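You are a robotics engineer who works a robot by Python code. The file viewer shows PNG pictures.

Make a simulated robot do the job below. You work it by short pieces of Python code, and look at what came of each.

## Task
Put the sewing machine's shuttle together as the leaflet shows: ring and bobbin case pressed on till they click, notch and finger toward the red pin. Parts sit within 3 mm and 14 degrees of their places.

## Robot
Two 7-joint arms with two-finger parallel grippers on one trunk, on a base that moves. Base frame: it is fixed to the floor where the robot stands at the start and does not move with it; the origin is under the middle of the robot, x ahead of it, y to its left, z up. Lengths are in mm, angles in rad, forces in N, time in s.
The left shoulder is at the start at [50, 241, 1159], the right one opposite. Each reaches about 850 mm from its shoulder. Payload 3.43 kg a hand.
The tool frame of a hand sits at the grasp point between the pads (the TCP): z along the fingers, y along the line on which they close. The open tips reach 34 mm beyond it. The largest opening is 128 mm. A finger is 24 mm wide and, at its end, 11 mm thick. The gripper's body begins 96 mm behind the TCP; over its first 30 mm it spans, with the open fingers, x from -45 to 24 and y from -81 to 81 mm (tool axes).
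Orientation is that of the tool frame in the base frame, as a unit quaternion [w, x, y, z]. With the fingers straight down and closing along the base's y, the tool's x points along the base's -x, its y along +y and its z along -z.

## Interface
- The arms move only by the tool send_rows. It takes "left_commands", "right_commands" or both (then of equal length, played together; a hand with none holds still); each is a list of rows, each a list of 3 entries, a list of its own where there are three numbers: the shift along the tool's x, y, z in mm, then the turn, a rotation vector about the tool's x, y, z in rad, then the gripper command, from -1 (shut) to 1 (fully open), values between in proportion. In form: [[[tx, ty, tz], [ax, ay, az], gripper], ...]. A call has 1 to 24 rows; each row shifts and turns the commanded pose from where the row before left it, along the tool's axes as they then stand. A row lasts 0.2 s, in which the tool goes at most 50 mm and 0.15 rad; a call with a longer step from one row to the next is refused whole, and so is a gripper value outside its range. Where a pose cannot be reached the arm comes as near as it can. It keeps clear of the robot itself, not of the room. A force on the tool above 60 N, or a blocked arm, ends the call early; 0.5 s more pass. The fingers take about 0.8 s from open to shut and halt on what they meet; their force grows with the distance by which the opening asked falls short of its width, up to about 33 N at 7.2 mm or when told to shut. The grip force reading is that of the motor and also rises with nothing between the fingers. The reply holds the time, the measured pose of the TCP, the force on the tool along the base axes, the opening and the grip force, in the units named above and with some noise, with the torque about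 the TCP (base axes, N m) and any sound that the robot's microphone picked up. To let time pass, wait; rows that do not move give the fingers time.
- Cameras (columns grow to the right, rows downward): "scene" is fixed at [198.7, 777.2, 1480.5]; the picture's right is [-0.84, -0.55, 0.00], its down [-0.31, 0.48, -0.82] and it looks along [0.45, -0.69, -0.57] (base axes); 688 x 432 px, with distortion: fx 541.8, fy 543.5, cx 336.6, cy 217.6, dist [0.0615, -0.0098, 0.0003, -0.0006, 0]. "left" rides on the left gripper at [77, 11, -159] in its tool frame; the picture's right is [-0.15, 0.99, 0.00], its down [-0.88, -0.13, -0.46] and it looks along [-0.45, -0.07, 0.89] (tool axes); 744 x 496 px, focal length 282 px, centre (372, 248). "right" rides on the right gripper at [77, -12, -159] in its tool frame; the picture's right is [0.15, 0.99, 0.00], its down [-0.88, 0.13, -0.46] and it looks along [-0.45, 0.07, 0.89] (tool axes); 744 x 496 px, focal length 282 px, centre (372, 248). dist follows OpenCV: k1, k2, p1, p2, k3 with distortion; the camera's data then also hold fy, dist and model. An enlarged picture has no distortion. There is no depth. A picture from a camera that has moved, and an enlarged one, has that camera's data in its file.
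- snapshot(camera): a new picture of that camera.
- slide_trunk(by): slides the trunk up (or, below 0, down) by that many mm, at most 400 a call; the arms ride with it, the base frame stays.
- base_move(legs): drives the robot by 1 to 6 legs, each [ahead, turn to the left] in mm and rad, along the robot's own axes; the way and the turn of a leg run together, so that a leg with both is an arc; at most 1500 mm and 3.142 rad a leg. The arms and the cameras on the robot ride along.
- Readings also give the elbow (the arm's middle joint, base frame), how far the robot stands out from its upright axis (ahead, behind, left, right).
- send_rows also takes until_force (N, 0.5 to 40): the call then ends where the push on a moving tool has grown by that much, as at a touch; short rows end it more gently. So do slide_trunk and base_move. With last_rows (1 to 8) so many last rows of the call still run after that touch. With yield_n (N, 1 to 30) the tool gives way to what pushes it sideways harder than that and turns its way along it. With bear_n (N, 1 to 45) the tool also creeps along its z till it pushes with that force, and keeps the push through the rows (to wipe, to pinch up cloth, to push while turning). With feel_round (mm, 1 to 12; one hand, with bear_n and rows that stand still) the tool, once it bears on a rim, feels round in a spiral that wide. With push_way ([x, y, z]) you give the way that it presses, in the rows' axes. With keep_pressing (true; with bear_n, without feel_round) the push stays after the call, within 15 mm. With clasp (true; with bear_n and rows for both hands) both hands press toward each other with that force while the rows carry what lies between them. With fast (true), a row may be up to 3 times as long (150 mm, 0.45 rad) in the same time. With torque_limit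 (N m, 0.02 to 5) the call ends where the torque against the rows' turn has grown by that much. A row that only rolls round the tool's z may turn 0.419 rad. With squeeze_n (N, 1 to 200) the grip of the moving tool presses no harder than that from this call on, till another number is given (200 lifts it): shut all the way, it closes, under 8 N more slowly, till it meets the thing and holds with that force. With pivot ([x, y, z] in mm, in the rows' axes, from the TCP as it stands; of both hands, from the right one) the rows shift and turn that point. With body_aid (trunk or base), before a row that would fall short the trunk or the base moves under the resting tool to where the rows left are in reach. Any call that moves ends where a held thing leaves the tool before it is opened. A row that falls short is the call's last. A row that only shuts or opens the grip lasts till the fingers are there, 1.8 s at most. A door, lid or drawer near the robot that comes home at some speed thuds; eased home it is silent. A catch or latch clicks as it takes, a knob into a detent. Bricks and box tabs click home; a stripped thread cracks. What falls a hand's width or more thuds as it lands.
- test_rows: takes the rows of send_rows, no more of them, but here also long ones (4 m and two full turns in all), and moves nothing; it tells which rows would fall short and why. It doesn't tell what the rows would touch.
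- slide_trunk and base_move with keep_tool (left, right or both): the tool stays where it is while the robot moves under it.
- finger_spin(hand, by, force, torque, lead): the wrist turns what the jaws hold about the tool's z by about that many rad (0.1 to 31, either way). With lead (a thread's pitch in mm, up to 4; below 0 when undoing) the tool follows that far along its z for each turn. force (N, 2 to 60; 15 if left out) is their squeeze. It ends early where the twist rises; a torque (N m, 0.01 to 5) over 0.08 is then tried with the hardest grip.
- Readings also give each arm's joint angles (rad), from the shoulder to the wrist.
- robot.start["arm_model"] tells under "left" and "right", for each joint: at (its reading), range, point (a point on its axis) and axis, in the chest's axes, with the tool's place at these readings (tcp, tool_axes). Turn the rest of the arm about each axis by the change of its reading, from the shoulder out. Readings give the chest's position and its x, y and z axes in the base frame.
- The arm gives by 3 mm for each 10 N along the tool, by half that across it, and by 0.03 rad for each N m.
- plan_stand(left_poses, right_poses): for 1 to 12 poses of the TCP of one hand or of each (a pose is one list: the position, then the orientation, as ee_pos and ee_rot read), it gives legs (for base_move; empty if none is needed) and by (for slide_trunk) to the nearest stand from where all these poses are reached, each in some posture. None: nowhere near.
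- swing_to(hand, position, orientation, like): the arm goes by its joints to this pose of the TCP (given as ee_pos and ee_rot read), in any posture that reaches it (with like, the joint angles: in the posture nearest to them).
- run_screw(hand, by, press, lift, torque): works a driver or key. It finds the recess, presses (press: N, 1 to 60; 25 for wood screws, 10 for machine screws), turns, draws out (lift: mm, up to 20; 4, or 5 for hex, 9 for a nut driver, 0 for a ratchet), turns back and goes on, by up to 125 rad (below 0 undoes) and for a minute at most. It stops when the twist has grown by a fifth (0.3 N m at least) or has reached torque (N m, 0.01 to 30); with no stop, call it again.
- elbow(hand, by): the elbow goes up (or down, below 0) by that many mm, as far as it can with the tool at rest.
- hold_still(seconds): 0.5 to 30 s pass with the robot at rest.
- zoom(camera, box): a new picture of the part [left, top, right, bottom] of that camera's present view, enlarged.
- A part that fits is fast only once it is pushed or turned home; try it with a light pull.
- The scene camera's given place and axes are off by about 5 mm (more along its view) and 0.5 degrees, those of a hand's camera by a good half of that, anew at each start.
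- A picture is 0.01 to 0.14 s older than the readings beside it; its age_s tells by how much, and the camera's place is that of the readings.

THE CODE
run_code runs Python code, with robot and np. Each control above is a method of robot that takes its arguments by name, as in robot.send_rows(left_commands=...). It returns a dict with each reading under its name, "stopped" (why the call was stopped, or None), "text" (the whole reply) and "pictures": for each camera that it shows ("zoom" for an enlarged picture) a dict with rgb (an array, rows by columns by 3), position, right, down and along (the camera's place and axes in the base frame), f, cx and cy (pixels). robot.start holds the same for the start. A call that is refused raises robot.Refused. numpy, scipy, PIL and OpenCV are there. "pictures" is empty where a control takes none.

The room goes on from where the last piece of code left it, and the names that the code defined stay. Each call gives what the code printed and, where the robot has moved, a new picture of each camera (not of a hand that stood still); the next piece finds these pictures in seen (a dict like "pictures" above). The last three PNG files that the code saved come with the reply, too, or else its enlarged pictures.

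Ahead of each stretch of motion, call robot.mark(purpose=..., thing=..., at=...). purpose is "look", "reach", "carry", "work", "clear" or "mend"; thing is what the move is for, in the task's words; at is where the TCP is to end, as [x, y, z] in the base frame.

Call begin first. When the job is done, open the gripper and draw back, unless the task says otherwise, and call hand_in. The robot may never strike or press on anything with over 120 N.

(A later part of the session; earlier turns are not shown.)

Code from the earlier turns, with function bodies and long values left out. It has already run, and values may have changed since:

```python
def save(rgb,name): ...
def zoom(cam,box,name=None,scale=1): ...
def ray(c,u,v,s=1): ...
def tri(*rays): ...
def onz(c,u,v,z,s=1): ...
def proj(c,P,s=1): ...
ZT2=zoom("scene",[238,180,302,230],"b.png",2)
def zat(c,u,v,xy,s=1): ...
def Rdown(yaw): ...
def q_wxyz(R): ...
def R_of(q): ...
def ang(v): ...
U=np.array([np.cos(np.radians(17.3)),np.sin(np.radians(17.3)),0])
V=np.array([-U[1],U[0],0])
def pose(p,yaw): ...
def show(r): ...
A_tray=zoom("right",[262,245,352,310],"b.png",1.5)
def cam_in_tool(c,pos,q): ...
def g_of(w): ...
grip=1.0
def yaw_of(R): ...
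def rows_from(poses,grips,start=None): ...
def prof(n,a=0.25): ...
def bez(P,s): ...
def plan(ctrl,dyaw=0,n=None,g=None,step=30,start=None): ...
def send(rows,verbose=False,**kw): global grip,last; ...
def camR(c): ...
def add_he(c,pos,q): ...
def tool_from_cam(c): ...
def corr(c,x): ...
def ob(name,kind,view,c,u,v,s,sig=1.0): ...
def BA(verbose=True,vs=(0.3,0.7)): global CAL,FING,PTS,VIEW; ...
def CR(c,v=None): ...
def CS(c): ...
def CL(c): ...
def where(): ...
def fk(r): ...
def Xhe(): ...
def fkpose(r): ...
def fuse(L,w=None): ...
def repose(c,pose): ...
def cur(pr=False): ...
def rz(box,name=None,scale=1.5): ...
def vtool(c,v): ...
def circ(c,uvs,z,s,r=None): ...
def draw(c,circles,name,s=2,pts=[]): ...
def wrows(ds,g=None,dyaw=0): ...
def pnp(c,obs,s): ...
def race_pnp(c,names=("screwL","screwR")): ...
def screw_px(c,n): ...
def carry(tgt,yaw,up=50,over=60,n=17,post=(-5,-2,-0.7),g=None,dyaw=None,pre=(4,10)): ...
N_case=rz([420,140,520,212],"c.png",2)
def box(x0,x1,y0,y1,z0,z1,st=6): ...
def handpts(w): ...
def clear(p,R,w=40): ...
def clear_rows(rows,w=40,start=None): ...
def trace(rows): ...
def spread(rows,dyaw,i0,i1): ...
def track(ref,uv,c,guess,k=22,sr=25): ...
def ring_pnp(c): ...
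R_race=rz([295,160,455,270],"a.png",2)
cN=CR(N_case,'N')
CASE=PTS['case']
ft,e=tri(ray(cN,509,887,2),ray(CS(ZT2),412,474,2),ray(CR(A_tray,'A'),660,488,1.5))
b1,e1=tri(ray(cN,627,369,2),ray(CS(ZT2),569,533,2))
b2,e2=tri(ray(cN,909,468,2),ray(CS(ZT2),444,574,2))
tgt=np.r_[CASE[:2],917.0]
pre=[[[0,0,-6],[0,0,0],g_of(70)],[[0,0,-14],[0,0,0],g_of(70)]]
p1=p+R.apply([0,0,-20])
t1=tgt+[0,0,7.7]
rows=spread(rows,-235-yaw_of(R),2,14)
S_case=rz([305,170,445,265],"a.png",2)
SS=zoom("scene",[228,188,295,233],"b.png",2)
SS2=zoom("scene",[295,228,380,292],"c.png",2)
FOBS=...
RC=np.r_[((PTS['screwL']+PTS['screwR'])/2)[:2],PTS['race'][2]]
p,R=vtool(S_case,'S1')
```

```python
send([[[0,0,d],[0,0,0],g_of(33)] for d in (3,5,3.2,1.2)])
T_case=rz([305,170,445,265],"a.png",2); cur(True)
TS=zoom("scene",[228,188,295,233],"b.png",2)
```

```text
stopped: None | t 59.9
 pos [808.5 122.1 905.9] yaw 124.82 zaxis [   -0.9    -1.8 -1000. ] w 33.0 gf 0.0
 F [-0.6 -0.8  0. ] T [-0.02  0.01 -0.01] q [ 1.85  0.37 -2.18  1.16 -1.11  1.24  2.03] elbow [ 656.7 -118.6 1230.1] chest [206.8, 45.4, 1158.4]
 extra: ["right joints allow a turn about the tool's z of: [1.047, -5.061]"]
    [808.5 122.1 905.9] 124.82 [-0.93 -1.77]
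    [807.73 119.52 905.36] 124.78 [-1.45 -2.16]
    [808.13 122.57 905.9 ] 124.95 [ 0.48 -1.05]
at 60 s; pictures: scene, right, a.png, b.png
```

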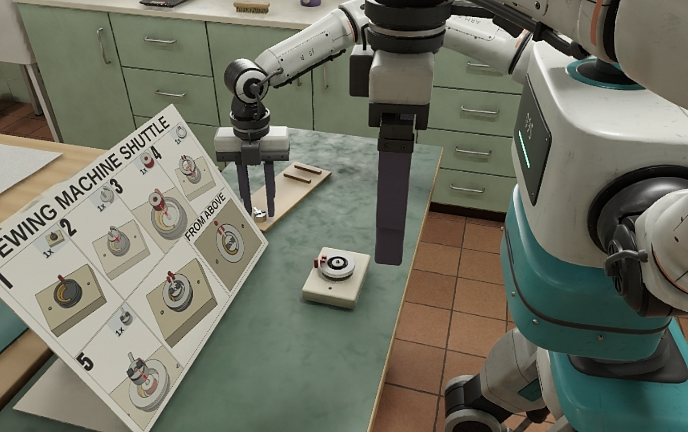

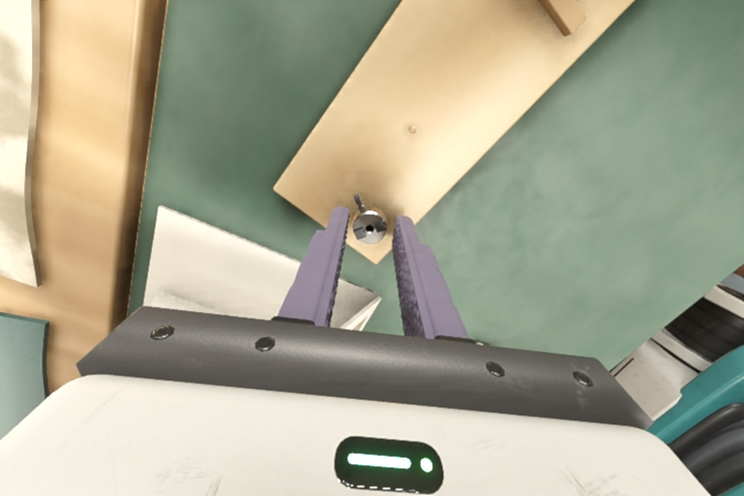

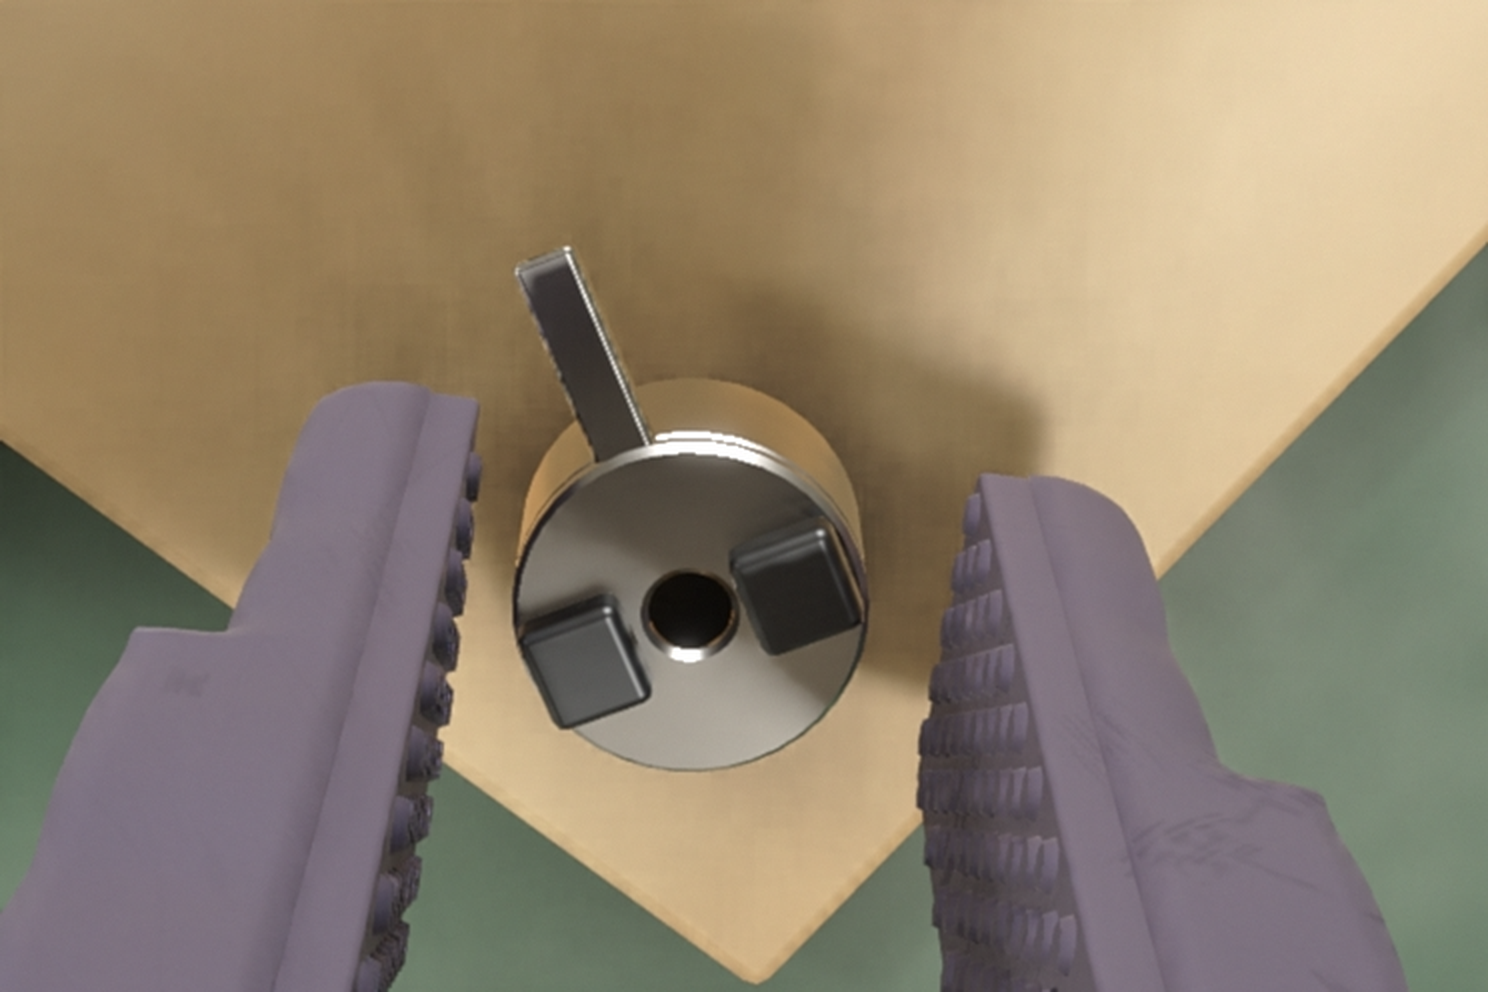

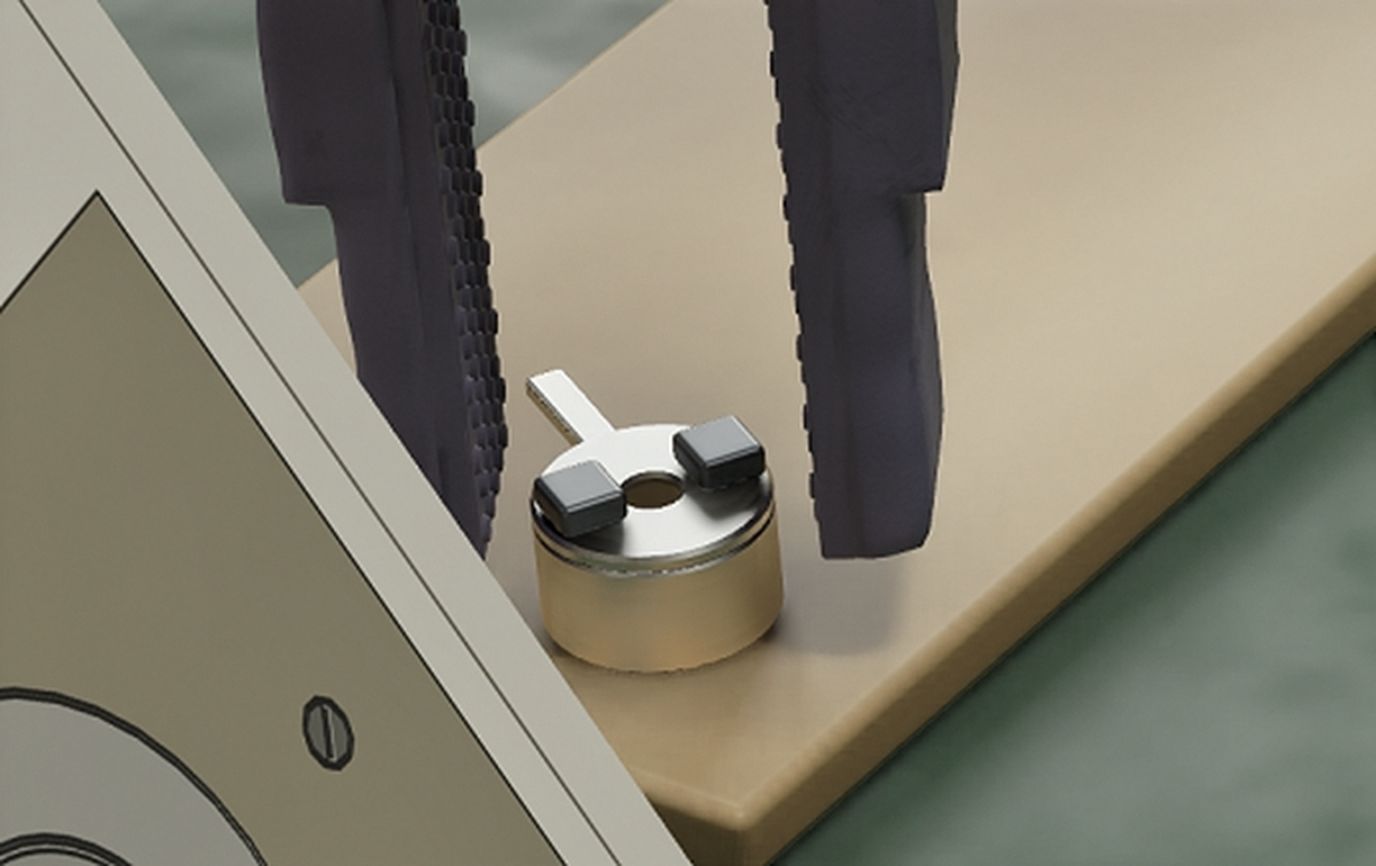

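```python
ob("case",'R','T',T_case,689.5,615,2);ob("ft",'R','T',T_case,543,263,2,1.5);ob("b1",'R','T',T_case,795,595,2,1.5);ob("b2",'R','T',T_case,585,671,2,1.5)
FOBS+=[('R',T_case,T_case,'T',33,1,-1,480,400,2),('R',T_case,T_case,'T',33,1,1,980,473,2),('S',TS,T_case,'T',33,-1,1,821,557,2)]
BA(False,vs=(0.8,1.2))
p,R=vtool(T_case,'T'); print(p,yaw_of(R),R.inv().apply(PTS['case']-p),VIEW['T'])
```

```text
[808.23 121.16 905.29] 124.8609391201914 [-1.06 -0.92 32.57] [ 0.2  -0.5   0.24  0.2   0.01  0.07]
at 60 s; pictures: none, as the robot has not moved
```

```python
send([[[-0.6,-0.5,1.0],[0,0,0],grip],[[-0.3,-0.3,0.7],[0,0,0],grip]])
U_case=rz([305,170,445,265],"a.png",2); cur(True)
US=zoom("scene",[228,188,295,233],"b.png",2)
```

```text
stopped: None | t 60.6
 pos [807.6 124.  903.6] yaw 124.87 zaxis [   -0.9    -1.8 -1000. ] w 33.0 gf 0.0
 F [0.3 0.9 0.2] T [ 0.01  0.02 -0.04] q [ 1.85  0.36 -2.18  1.16 -1.11  1.24  2.03] elbow [ 656.7 -115.7 1226.9] chest [206.8, 45.5, 1158.4]
 extra: ["right joints allow a turn about the tool's z of: [1.047, -5.061]"]
    [807.6 124.  903.6] 124.87 [-0.92 -1.77]
    [806.79 121.98 902.45] 124.99 [-0.43 -1.22]
    [807.47 124.14 902.79] 124.98 [-1.48 -1.45]
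at 61 s; pictures: scene, a.png, b.png
```

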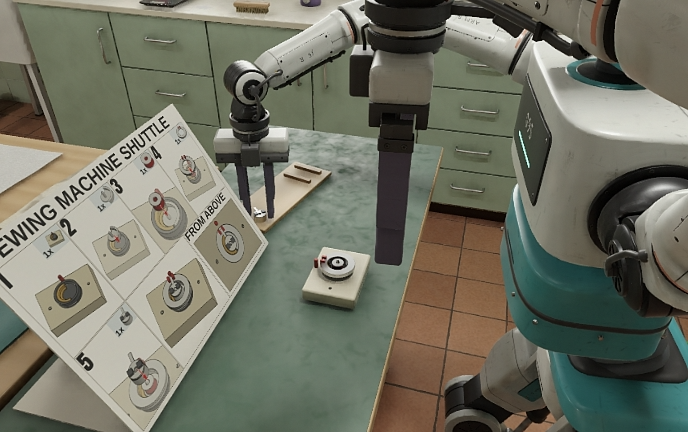

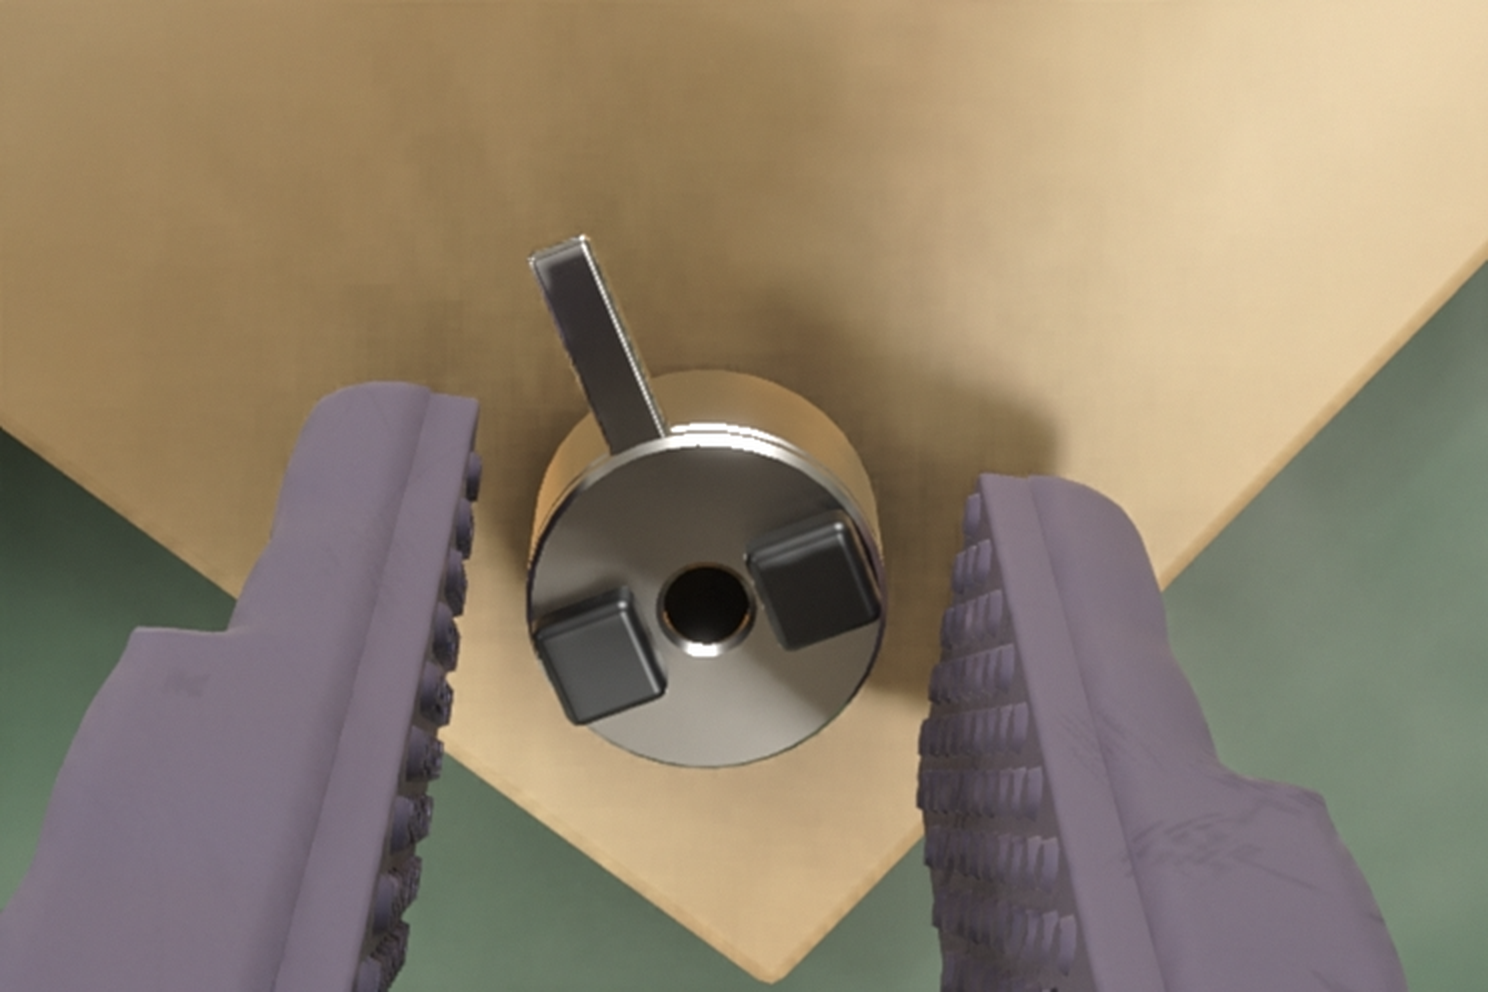

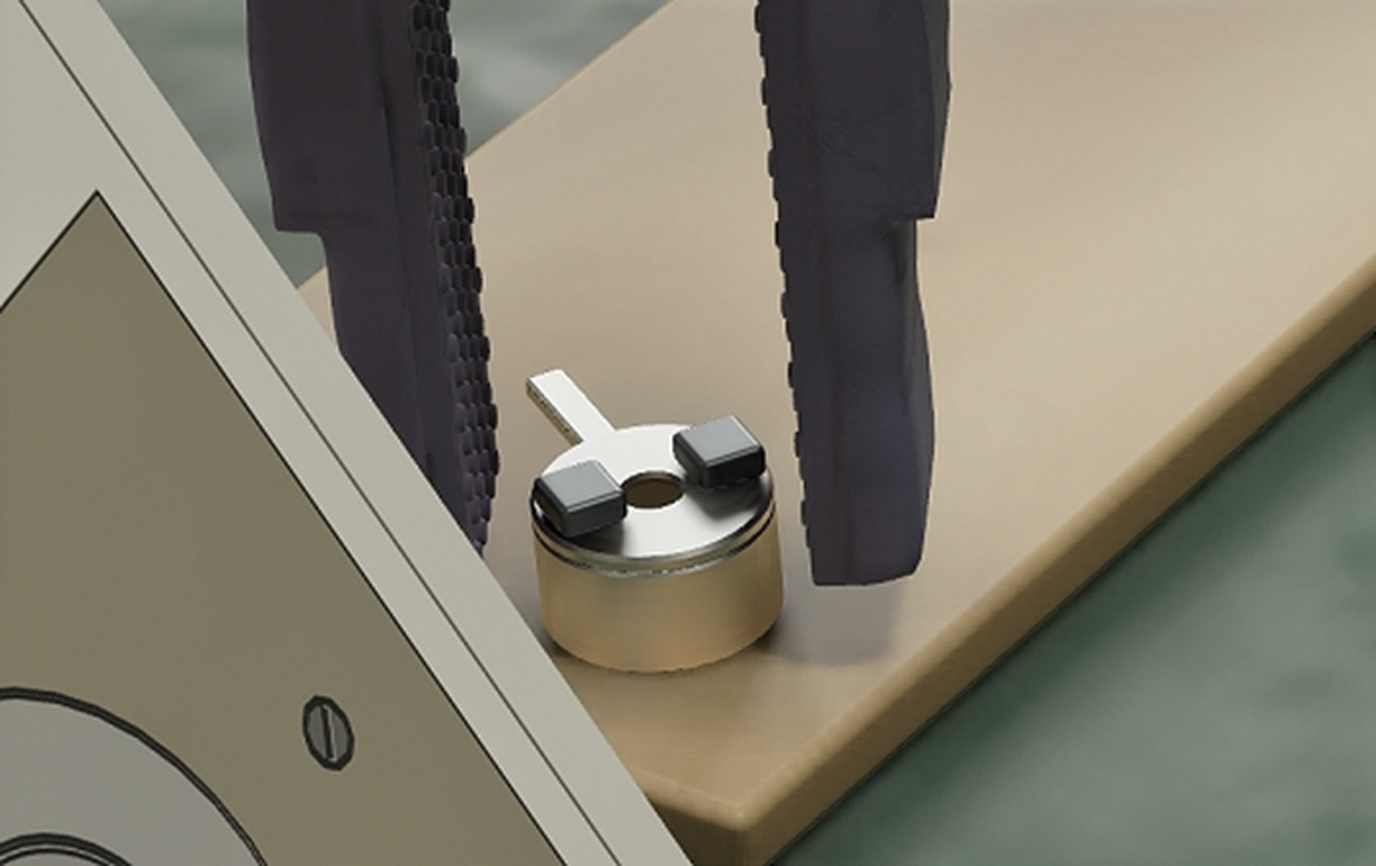

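```python
ob("case",'R','U',U_case,705.5,609.5,2);ob("ft",'R','U',U_case,557,252,2,1.5);ob("b1",'R','U',U_case,812,589,2,1.5);ob("b2",'R','U',U_case,600,666,2,1.5)
FOBS+=[('R',U_case,U_case,'U',33,1,-1,480,400,2),('R',U_case,U_case,'U',33,1,1,980,473,2),('S',US,U_case,'U',33,-1,1,813,585,2)]
BA(False,vs=(0.8,1.2))
p,R=vtool(U_case,'U'); print(p,yaw_of(R),R.inv().apply(PTS['case']-p),VIEW['U'])
```

```text
[807.97 123.   902.87] 124.94377254906281 [ 0.54 -0.06 30.14] [-0.12 -0.68 -0.31  0.29 -0.14  0.1 ]
at 61 s; pictures: none, as the robot has not moved
```

```python
send([[[0.2,0,-0.6],[0,0,0],-1],[[0,0,0],[0,0,0],-1]],squeeze_n=20)
V_case=rz([305,170,445,265],"a.png",2); cur(True)
VS=zoom("scene",[228,188,295,233],"b.png",2)
```

```text
stopped: None | t 61.9
 pos [808.1 124.3 904. ] yaw 124.87 zaxis [   -3.6    -2.6 -1000. ] w 24.2 gf 19.5
 F [0.3 0.2 0.4] T [ 0.01 -0.01  0.  ] q [ 1.85  0.36 -2.18  1.15 -1.11  1.24  2.03] elbow [ 656.7 -115.6 1225.6] chest [206.8, 45.5, 1158.4]
 extra: ["right joints allow a turn about the tool's z of: [1.047, -5.061]"]
    [808.1 124.3 904. ] 124.87 [-3.62 -2.62]
    [808.48 122.79 904.09] 125.00 [-2.3  -2.33]
    [808.44 124.02 903.42] 124.96 [-0.35 -3.31]
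at 62 s; pictures: scene, right, a.png, b.png
```

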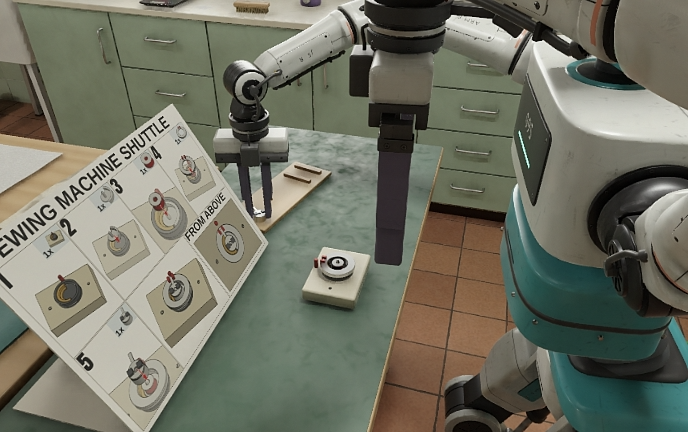

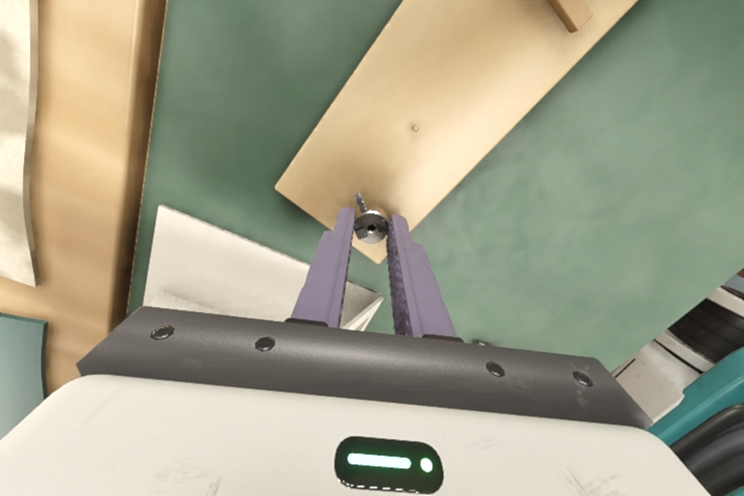

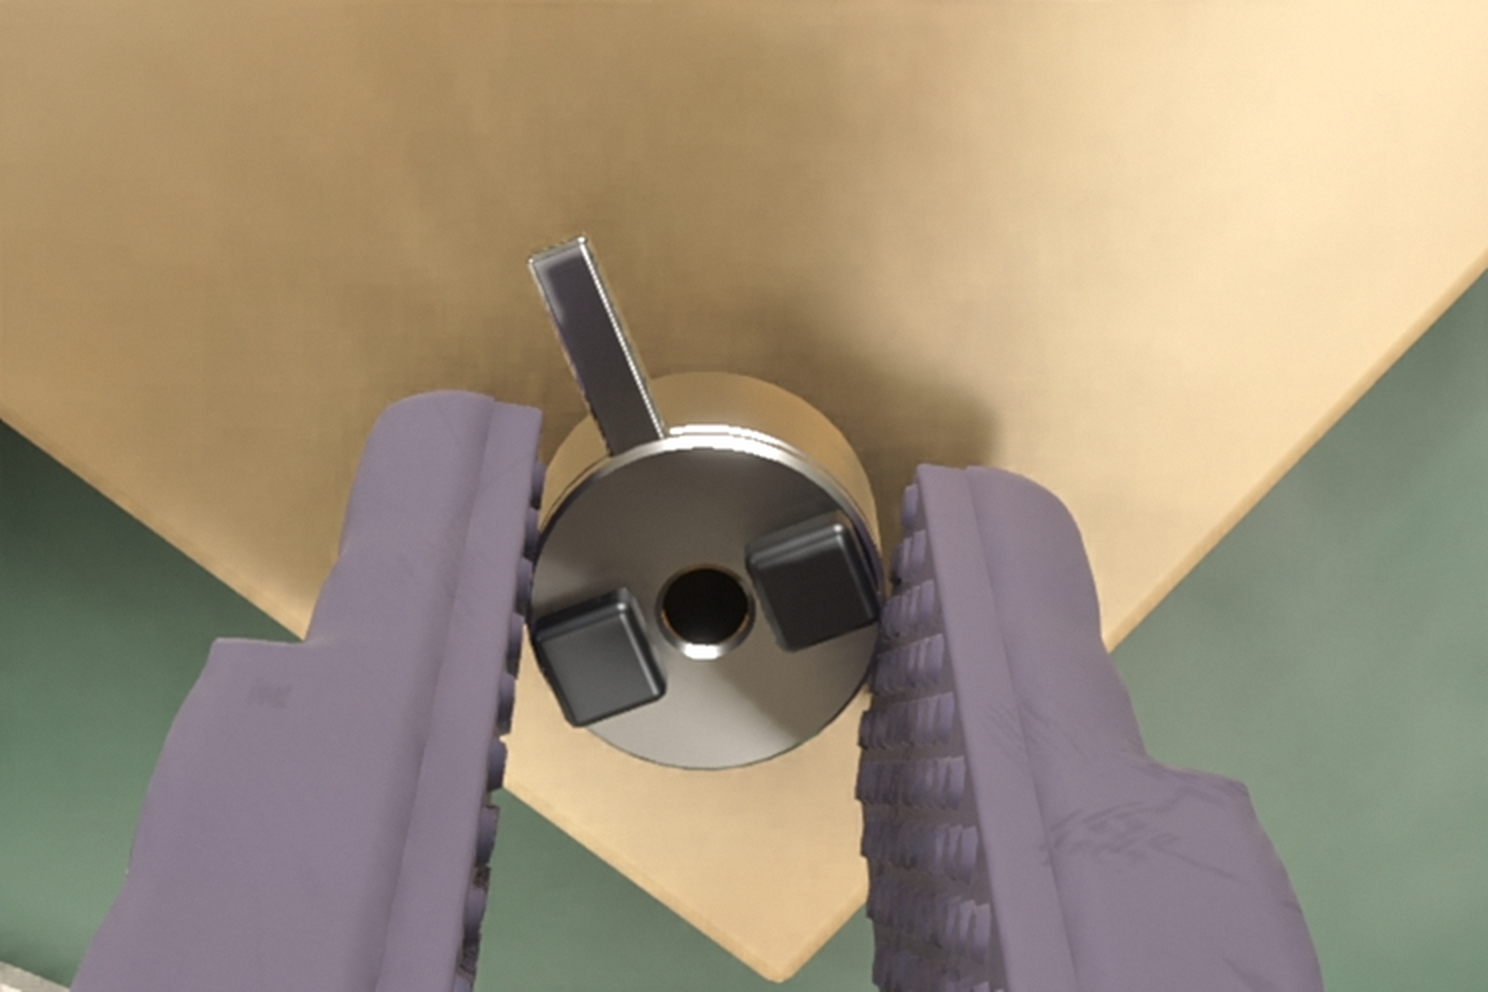

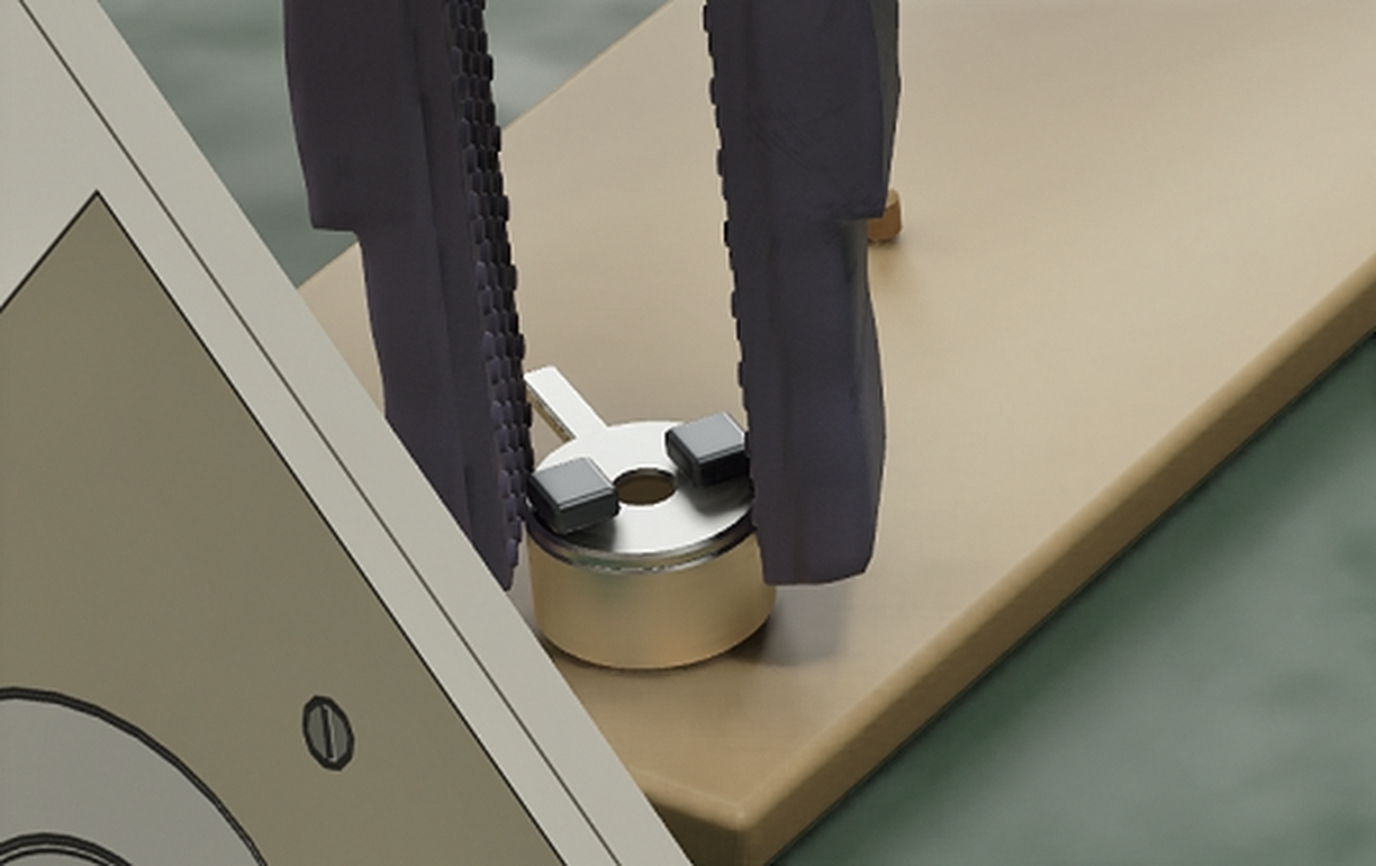

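```python
STUD=PTS['studQ'].copy(); print(STUD,PTS['bobQ'],ang((PTS['nA']+PTS['nB'])/2-STUD),ang(PTS['ft']-PTS['case']))
p,R=cur(); dy=ang((PTS['nA']+PTS['nB'])/2-STUD)-ang(PTS['ft']-PTS['case']); print(dy)
tgt=np.r_[STUD[0]-0.4,STUD[1],944.0]; post=(7,4,2,0.7)
pre=[[[0,0,-4],[0,0,0],grip],[[0.5,0,-10],[0,0,0],grip]]; p1=p+R.apply([0.5,0,-14]); t1=tgt+[0,0,sum(post)]
rows=pre+plan([p1+[0,0,35]-15*V,p1+[0,0,60]-50*V-80*U,t1+[0,0,40],t1],dyaw=0,n=15,start=(p1,R))
rows+=[[[0,0,d],[0,0,0],grip] for d in post]
rows=spread(rows,dy,6,17)
print(clear_rows(rows,26)); print(trace(rows)[-8:]); t=robot.test_rows(right_commands=rows)['text']; print(t)
assert 'every row' in t and min(clear_rows(rows,26))>=13
robot.mark(purpose="carry",thing="bobbin case",at=[STUD[0],STUD[1],927.5])
send(rows); cur(True)
W_race=rz([295,160,455,270],"a.png",2)
WS=zoom("scene",[295,228,380,292],"b.png",2)
```

```text
[582.47 186.96 901.33] [582.6  186.84 895.01] 16.76981958842149 -25.37461191267777
42.14443150109926
[14, 14, 16, 21, 28, 42, 52, 61, 73, 83, 98, 113, 127, 139, 147, 149, 148, 144, 143, 142, 141]
[[604.44 170.4  975.24 157.2 ]
 [589.36 181.3  969.35 161.67]
 [582.69 186.47 961.51 165.74]
 [582.07 186.96 957.7  167.09]
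 [582.07 186.96 950.7  167.09]
 [582.07 186.96 946.7  167.09]
 [582.07 186.96 944.7  167.09]
 [582.07 186.96 944.   167.09]]
every row is in reach
stopped: None | t 66.4
 pos [583.5 188.1 944.1] yaw 166.90 zaxis [   -3.7     2.4 -1000. ] w 24.2 gf 18.9
 F [ 0.1 -0.2  0.9] T [-0.01 -0.01  0.02] q [ 2.03  0.26 -2.02  1.8  -1.18  1.18  2.03] elbow [ 628.3  -91.2 1284.3] chest [207.4, 45.5, 1160.9]
 extra: ["right joints allow a turn about the tool's z of: [1.396, -5.061]"]
    [583.5 188.1 944.1] 166.90 [-3.75  2.44]
    [585.11 185.28 943.96] 166.81 [-5.37  6.25]
    [584.23 187.06 944.63] 166.84 [-3.82  4.51]
at 66 s; pictures: scene, right, a.png, b.png
```

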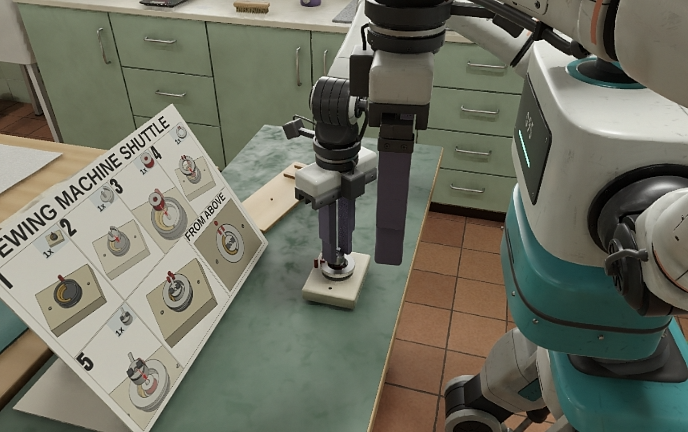

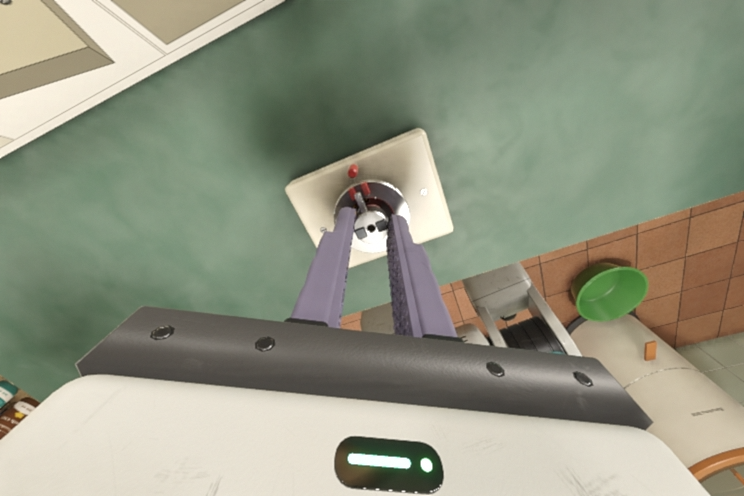

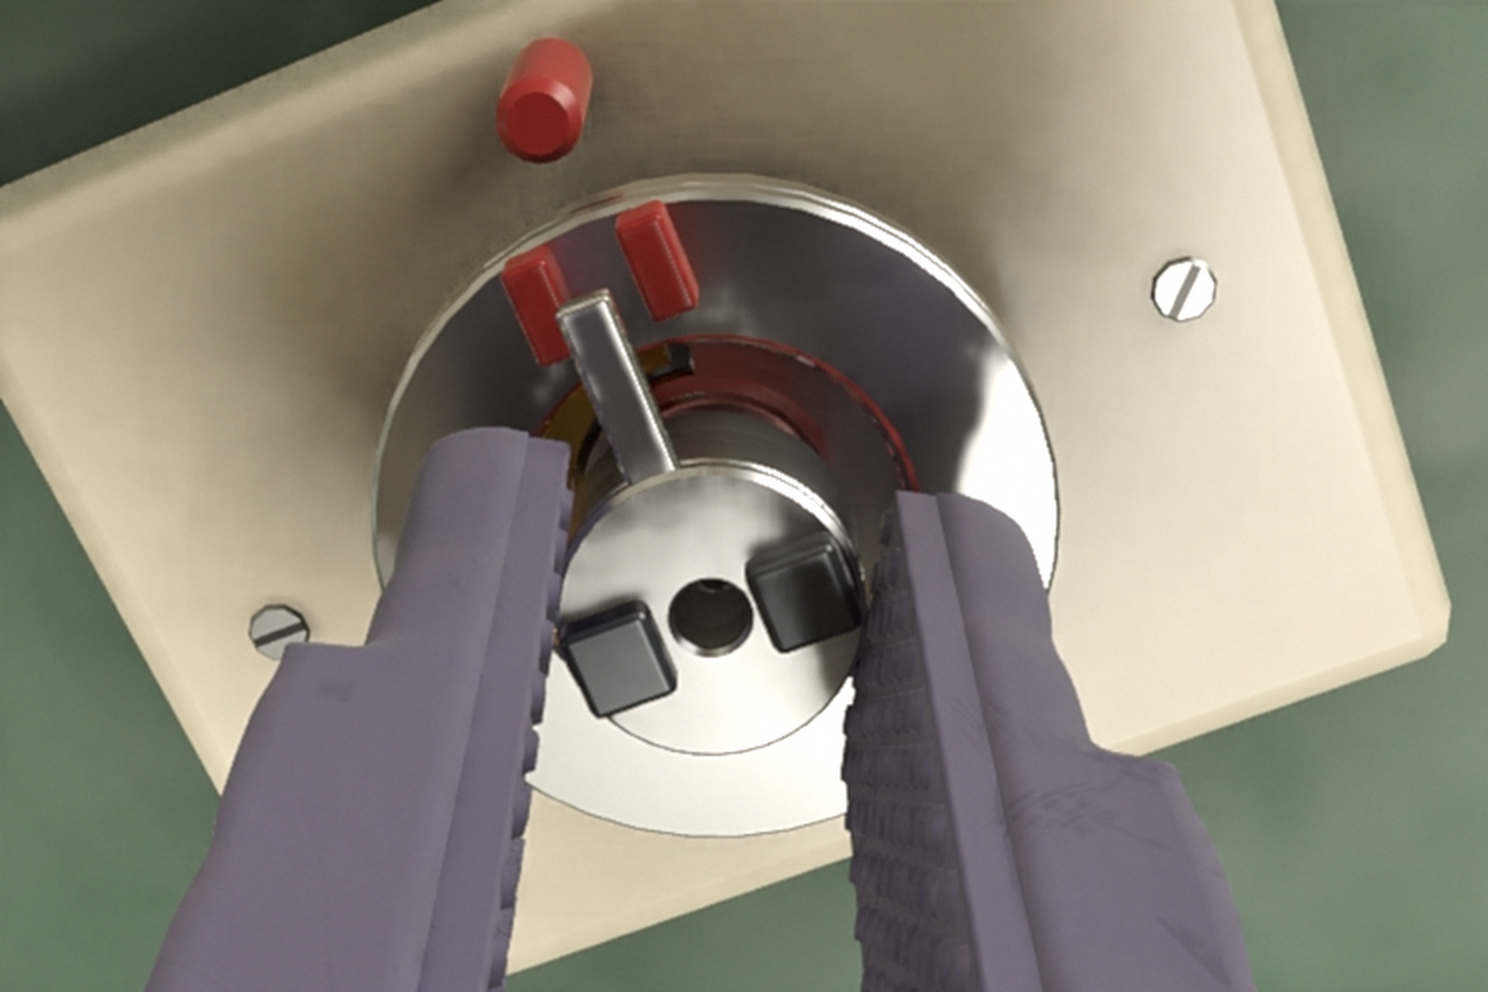

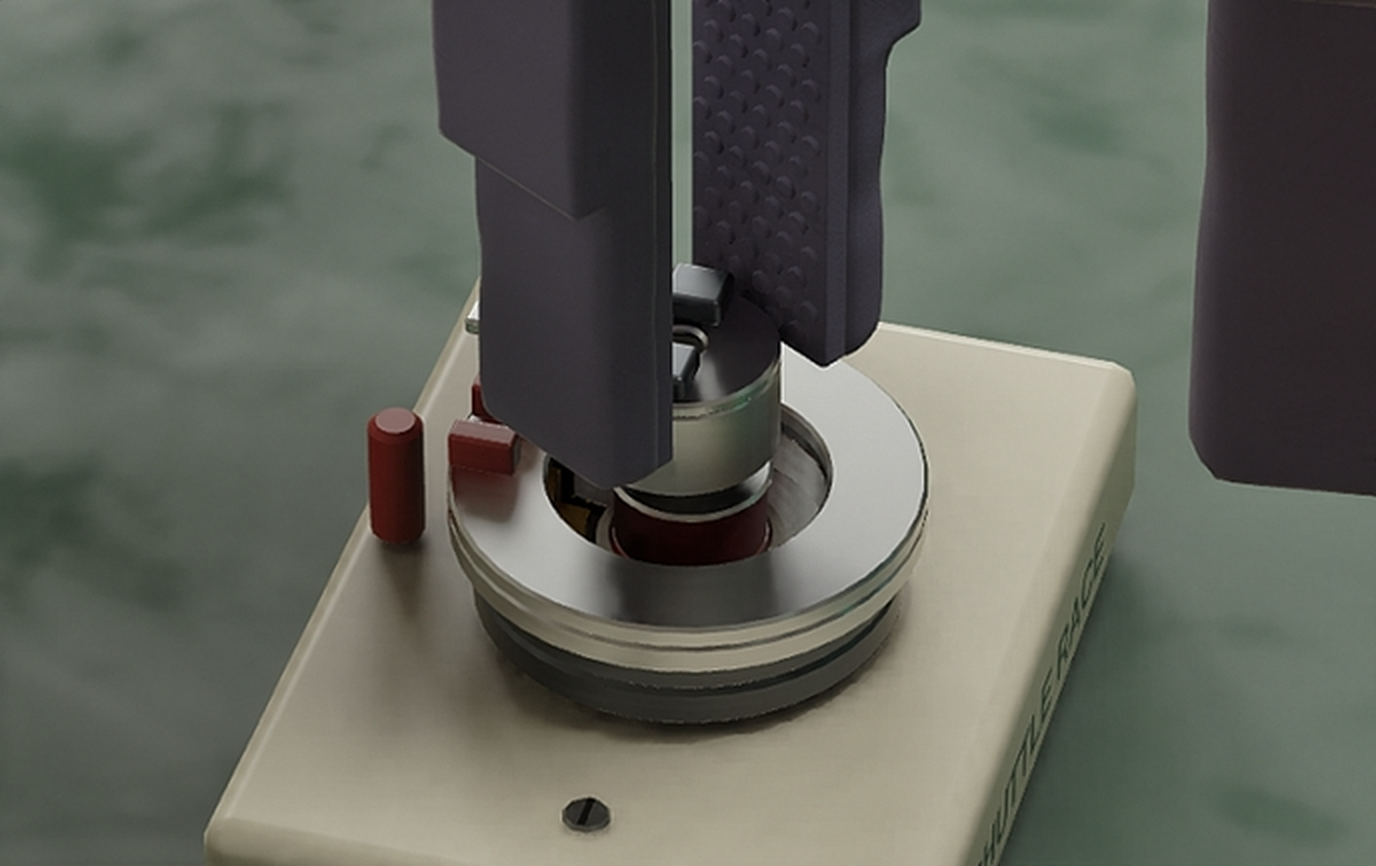

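```python
ob("screwR",'R','W',W_race,1184,289.5,2);ob("screwL",'R','W',W_race,279,633,2);ob("pin",'R','W',W_race,539,122,2);ob("nB",'R','W',W_race,655,267,2,1.5)
ob("caseW",'R','W',W_race,711,618,2);ob("caseW",'S','S',WS,682,342,2,2);ob("ftW",'R','W',W_race,582,306,2,1.5);ob("ftW",'S','S',WS,471,309,2,3)
FOBS+=[('R',W_race,W_race,'W',24.2,1,-1,571,443,2),('R',W_race,W_race,'W',24.2,1,1,897,490,2),('S',WS,W_race,'W',24.2,-1,1,826,366,2),('S',WS,W_race,'W',24.2,-1,-1,673,458,2)]
BA(False,vs=(0.8,1.2)); STUD=PTS['studQ'].copy()
p,R=vtool(W_race,'W'); CT=R.inv().apply(PTS['caseW']-p); FT=R.inv().apply(PTS['ftW']-p)
print(p,yaw_of(R),R.as_matrix()[:2,2]*1000,CT,FT,VIEW['W'])
NM=(PTS['nA']+PTS['nB'])/2
print("top-stud",PTS['caseW']-STUD,"bottom-bob",p+R.apply(CT+[0,0,14])-PTS['bobQ'],"finger dir",ang(PTS['ftW']-PTS['caseW']),"notch dir",ang(NM-STUD))
```

```text
[583.74 186.9  944.2 ] 166.84014870397928 [-4.46  4.31] [ 0.41 -0.05 30.15] [ 23.67 -13.32  30.95] [-0.02  0.4   0.32 -0.2   0.05  0.17]
top-stud [ 1.49  0.04 12.7 ] bottom-bob [1.3  0.22 5.02] finger dir 16.5541506943231 notch dir 16.814276061832224
at 66 s; pictures: none, as the robot has not moved
```

```python
def case_pnp(c):
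    o={n:track(W_race,uv,c,proj(CR(c),PTS[n])[0],24) for n,uv in (('pin',(539,122)),('screwR',(1184,289.5)))}
    print({n:(v+0.5)*2-0.5 for n,v in o.items()}); cc,p,R=pnp(c,o,1)
    print("top-stud",p+R.apply(CT)-STUD,"bottom-bob",p+R.apply(CT+[0,0,14])-PTS['bobQ'],"finger off notch",(p+R.apply(FT)-NM)@V); return cc,p,R
send(wrows([[-0.8,-0.1,-1.4],[-0.5,-0.05,-1.2],[0,0,-0.6]],dyaw=0.3))
X_race=rz([295,160,455,270],"a.png",2); cc,p,R=case_pnp(X_race)
XS=zoom("scene",[295,228,380,292],"b.png",2)
```

```text
stopped: None | t 67.3
 pos [581.5 187.5 941.5] yaw 167.37 zaxis [   -3.5     4.4 -1000. ] w 24.2 gf 18.7
 F [0.8 0.2 0.6] T [-0.02 -0.01  0.03] q [ 2.02  0.25 -2.02  1.81 -1.19  1.17  2.03] elbow [ 629.6  -89.2 1287.3] chest [207.4, 45.5, 1160.9]
 extra: ["right joints allow a turn about the tool's z of: [1.396, -5.061]"]
match 0.99 match 0.96 {'pin': array([537., 102.]), 'screwR': array([1188. ,  279.5])}
pnp [-0.32 -0.23 -0.38  0.05 -0.09  0.09] cost 0.20 tool [581.77 186.77 942.18] 167.38 [-3.76  4.42]
top-stud [-0.45 -0.09 10.67] bottom-bob [-0.63  0.09  3.  ] finger off notch 0.16629584009570667
at 67 s; pictures: scene, a.png, b.png
```

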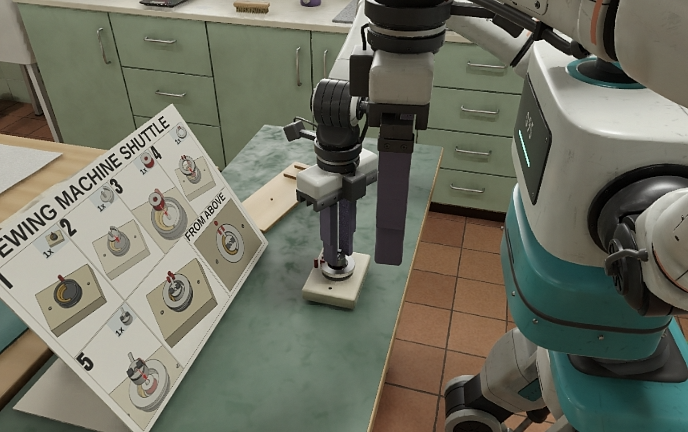

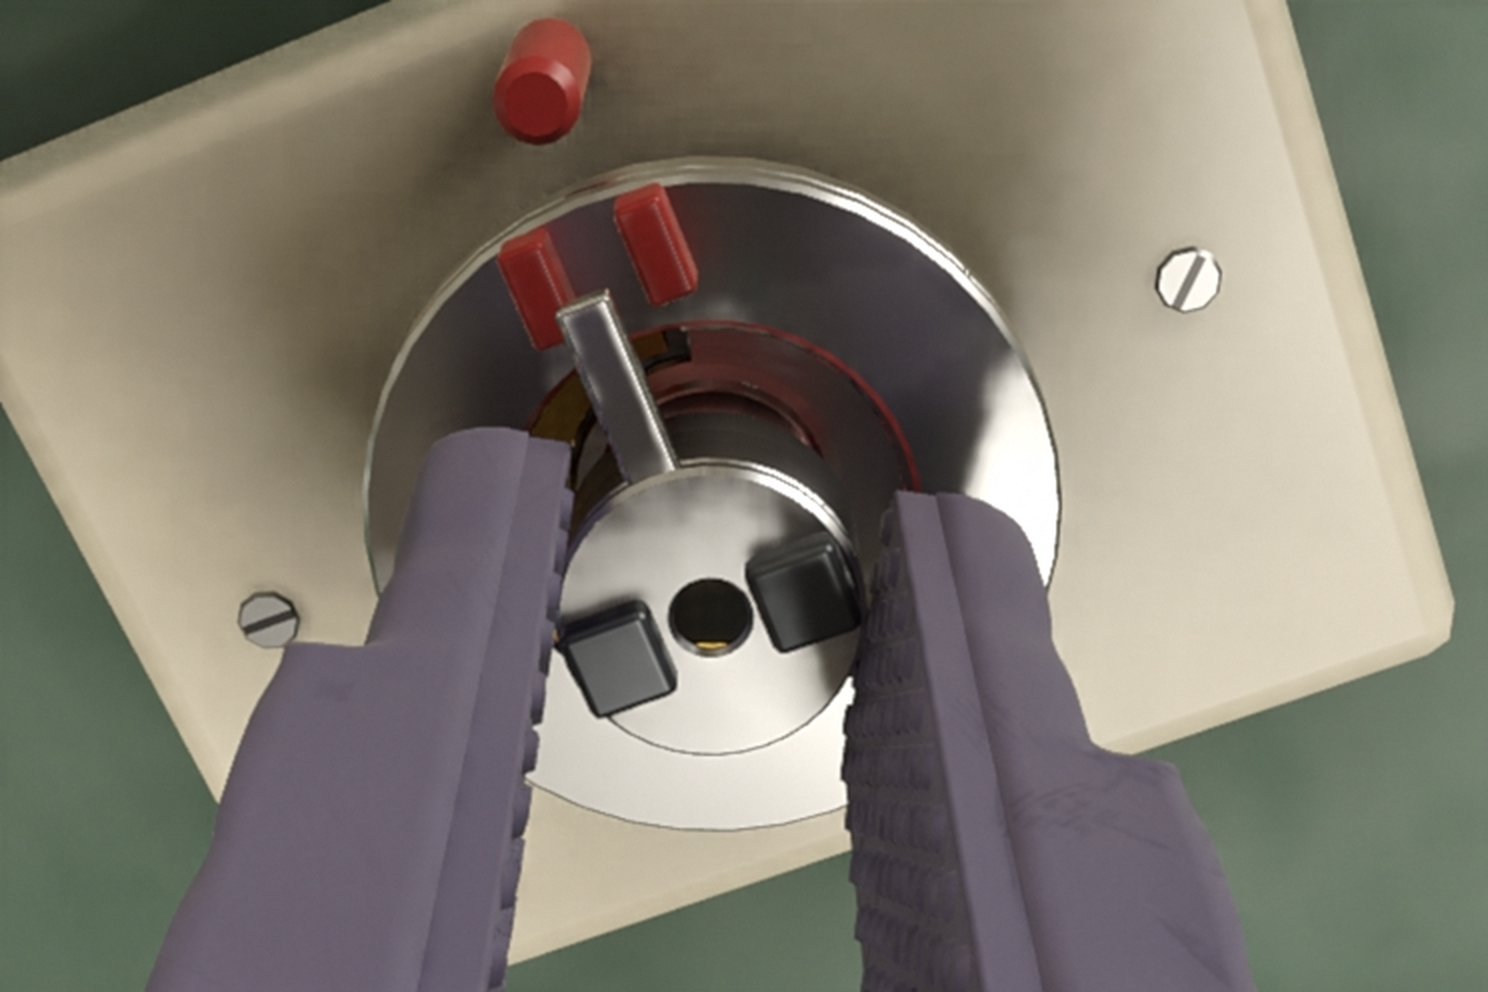

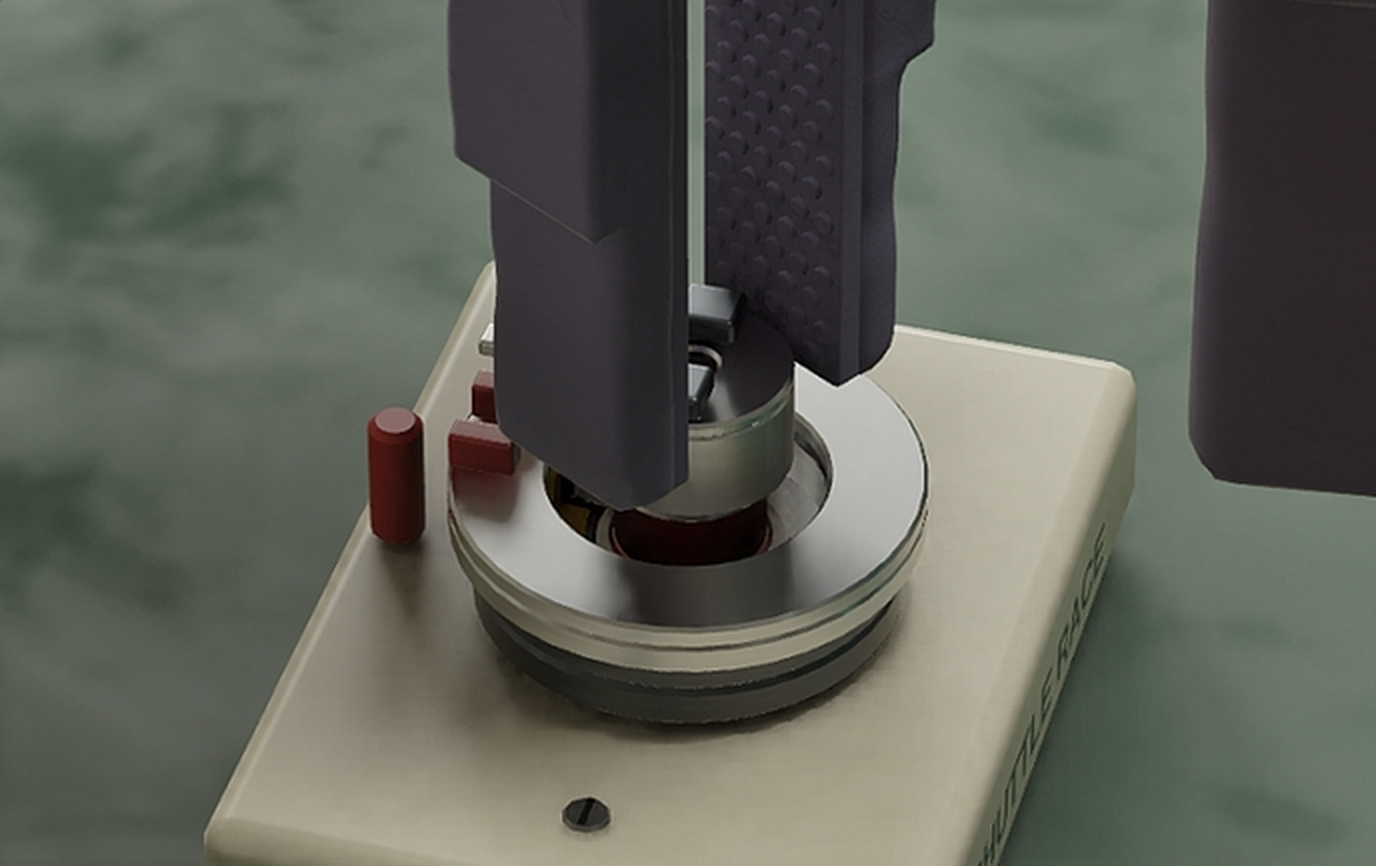

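```python
send(wrows([[0.5,0,-0.7],[0.2,0,-0.9]]+[[0,0,-1.1]]*4),until_force=2.5)
X_race=rz([295,160,455,270],"a.png",2); cc,p,R=case_pnp(X_race)
XS=zoom("scene",[295,228,380,292],"b.png",2)
```

```text
stopped: None | t 68.8
 pos [582.7 186.  933.9] yaw 167.37 zaxis [   -3.5     4.4 -1000. ] w 24.2 gf 19.3
 F [-0.2  0.6 -0.4] T [-0.01  0.04  0.05] q [ 2.01  0.25 -2.03  1.81 -1.2   1.16  2.03] elbow [ 632.9  -88.7 1279.4] chest [207.4, 45.5, 1160.9]
 extra: ["right joints allow a turn about the tool's z of: [1.396, -5.061]"]
match 0.97 match 0.91 {'pin': array([525., 132.]), 'screwR': array([1194. ,  309.5])}
pnp [-0.09  0.37 -0.62 -0.2  -0.04  0.33] cost 0.60 tool [582.58 186.22 935.53] 167.34 [-4.31  5.16]
top-stud [ 0.34 -0.62  4.03] bottom-bob [ 0.15 -0.43 -3.65] finger off notch -0.5956354166516656
at 69 s; pictures: scene, right, a.png, b.png
```

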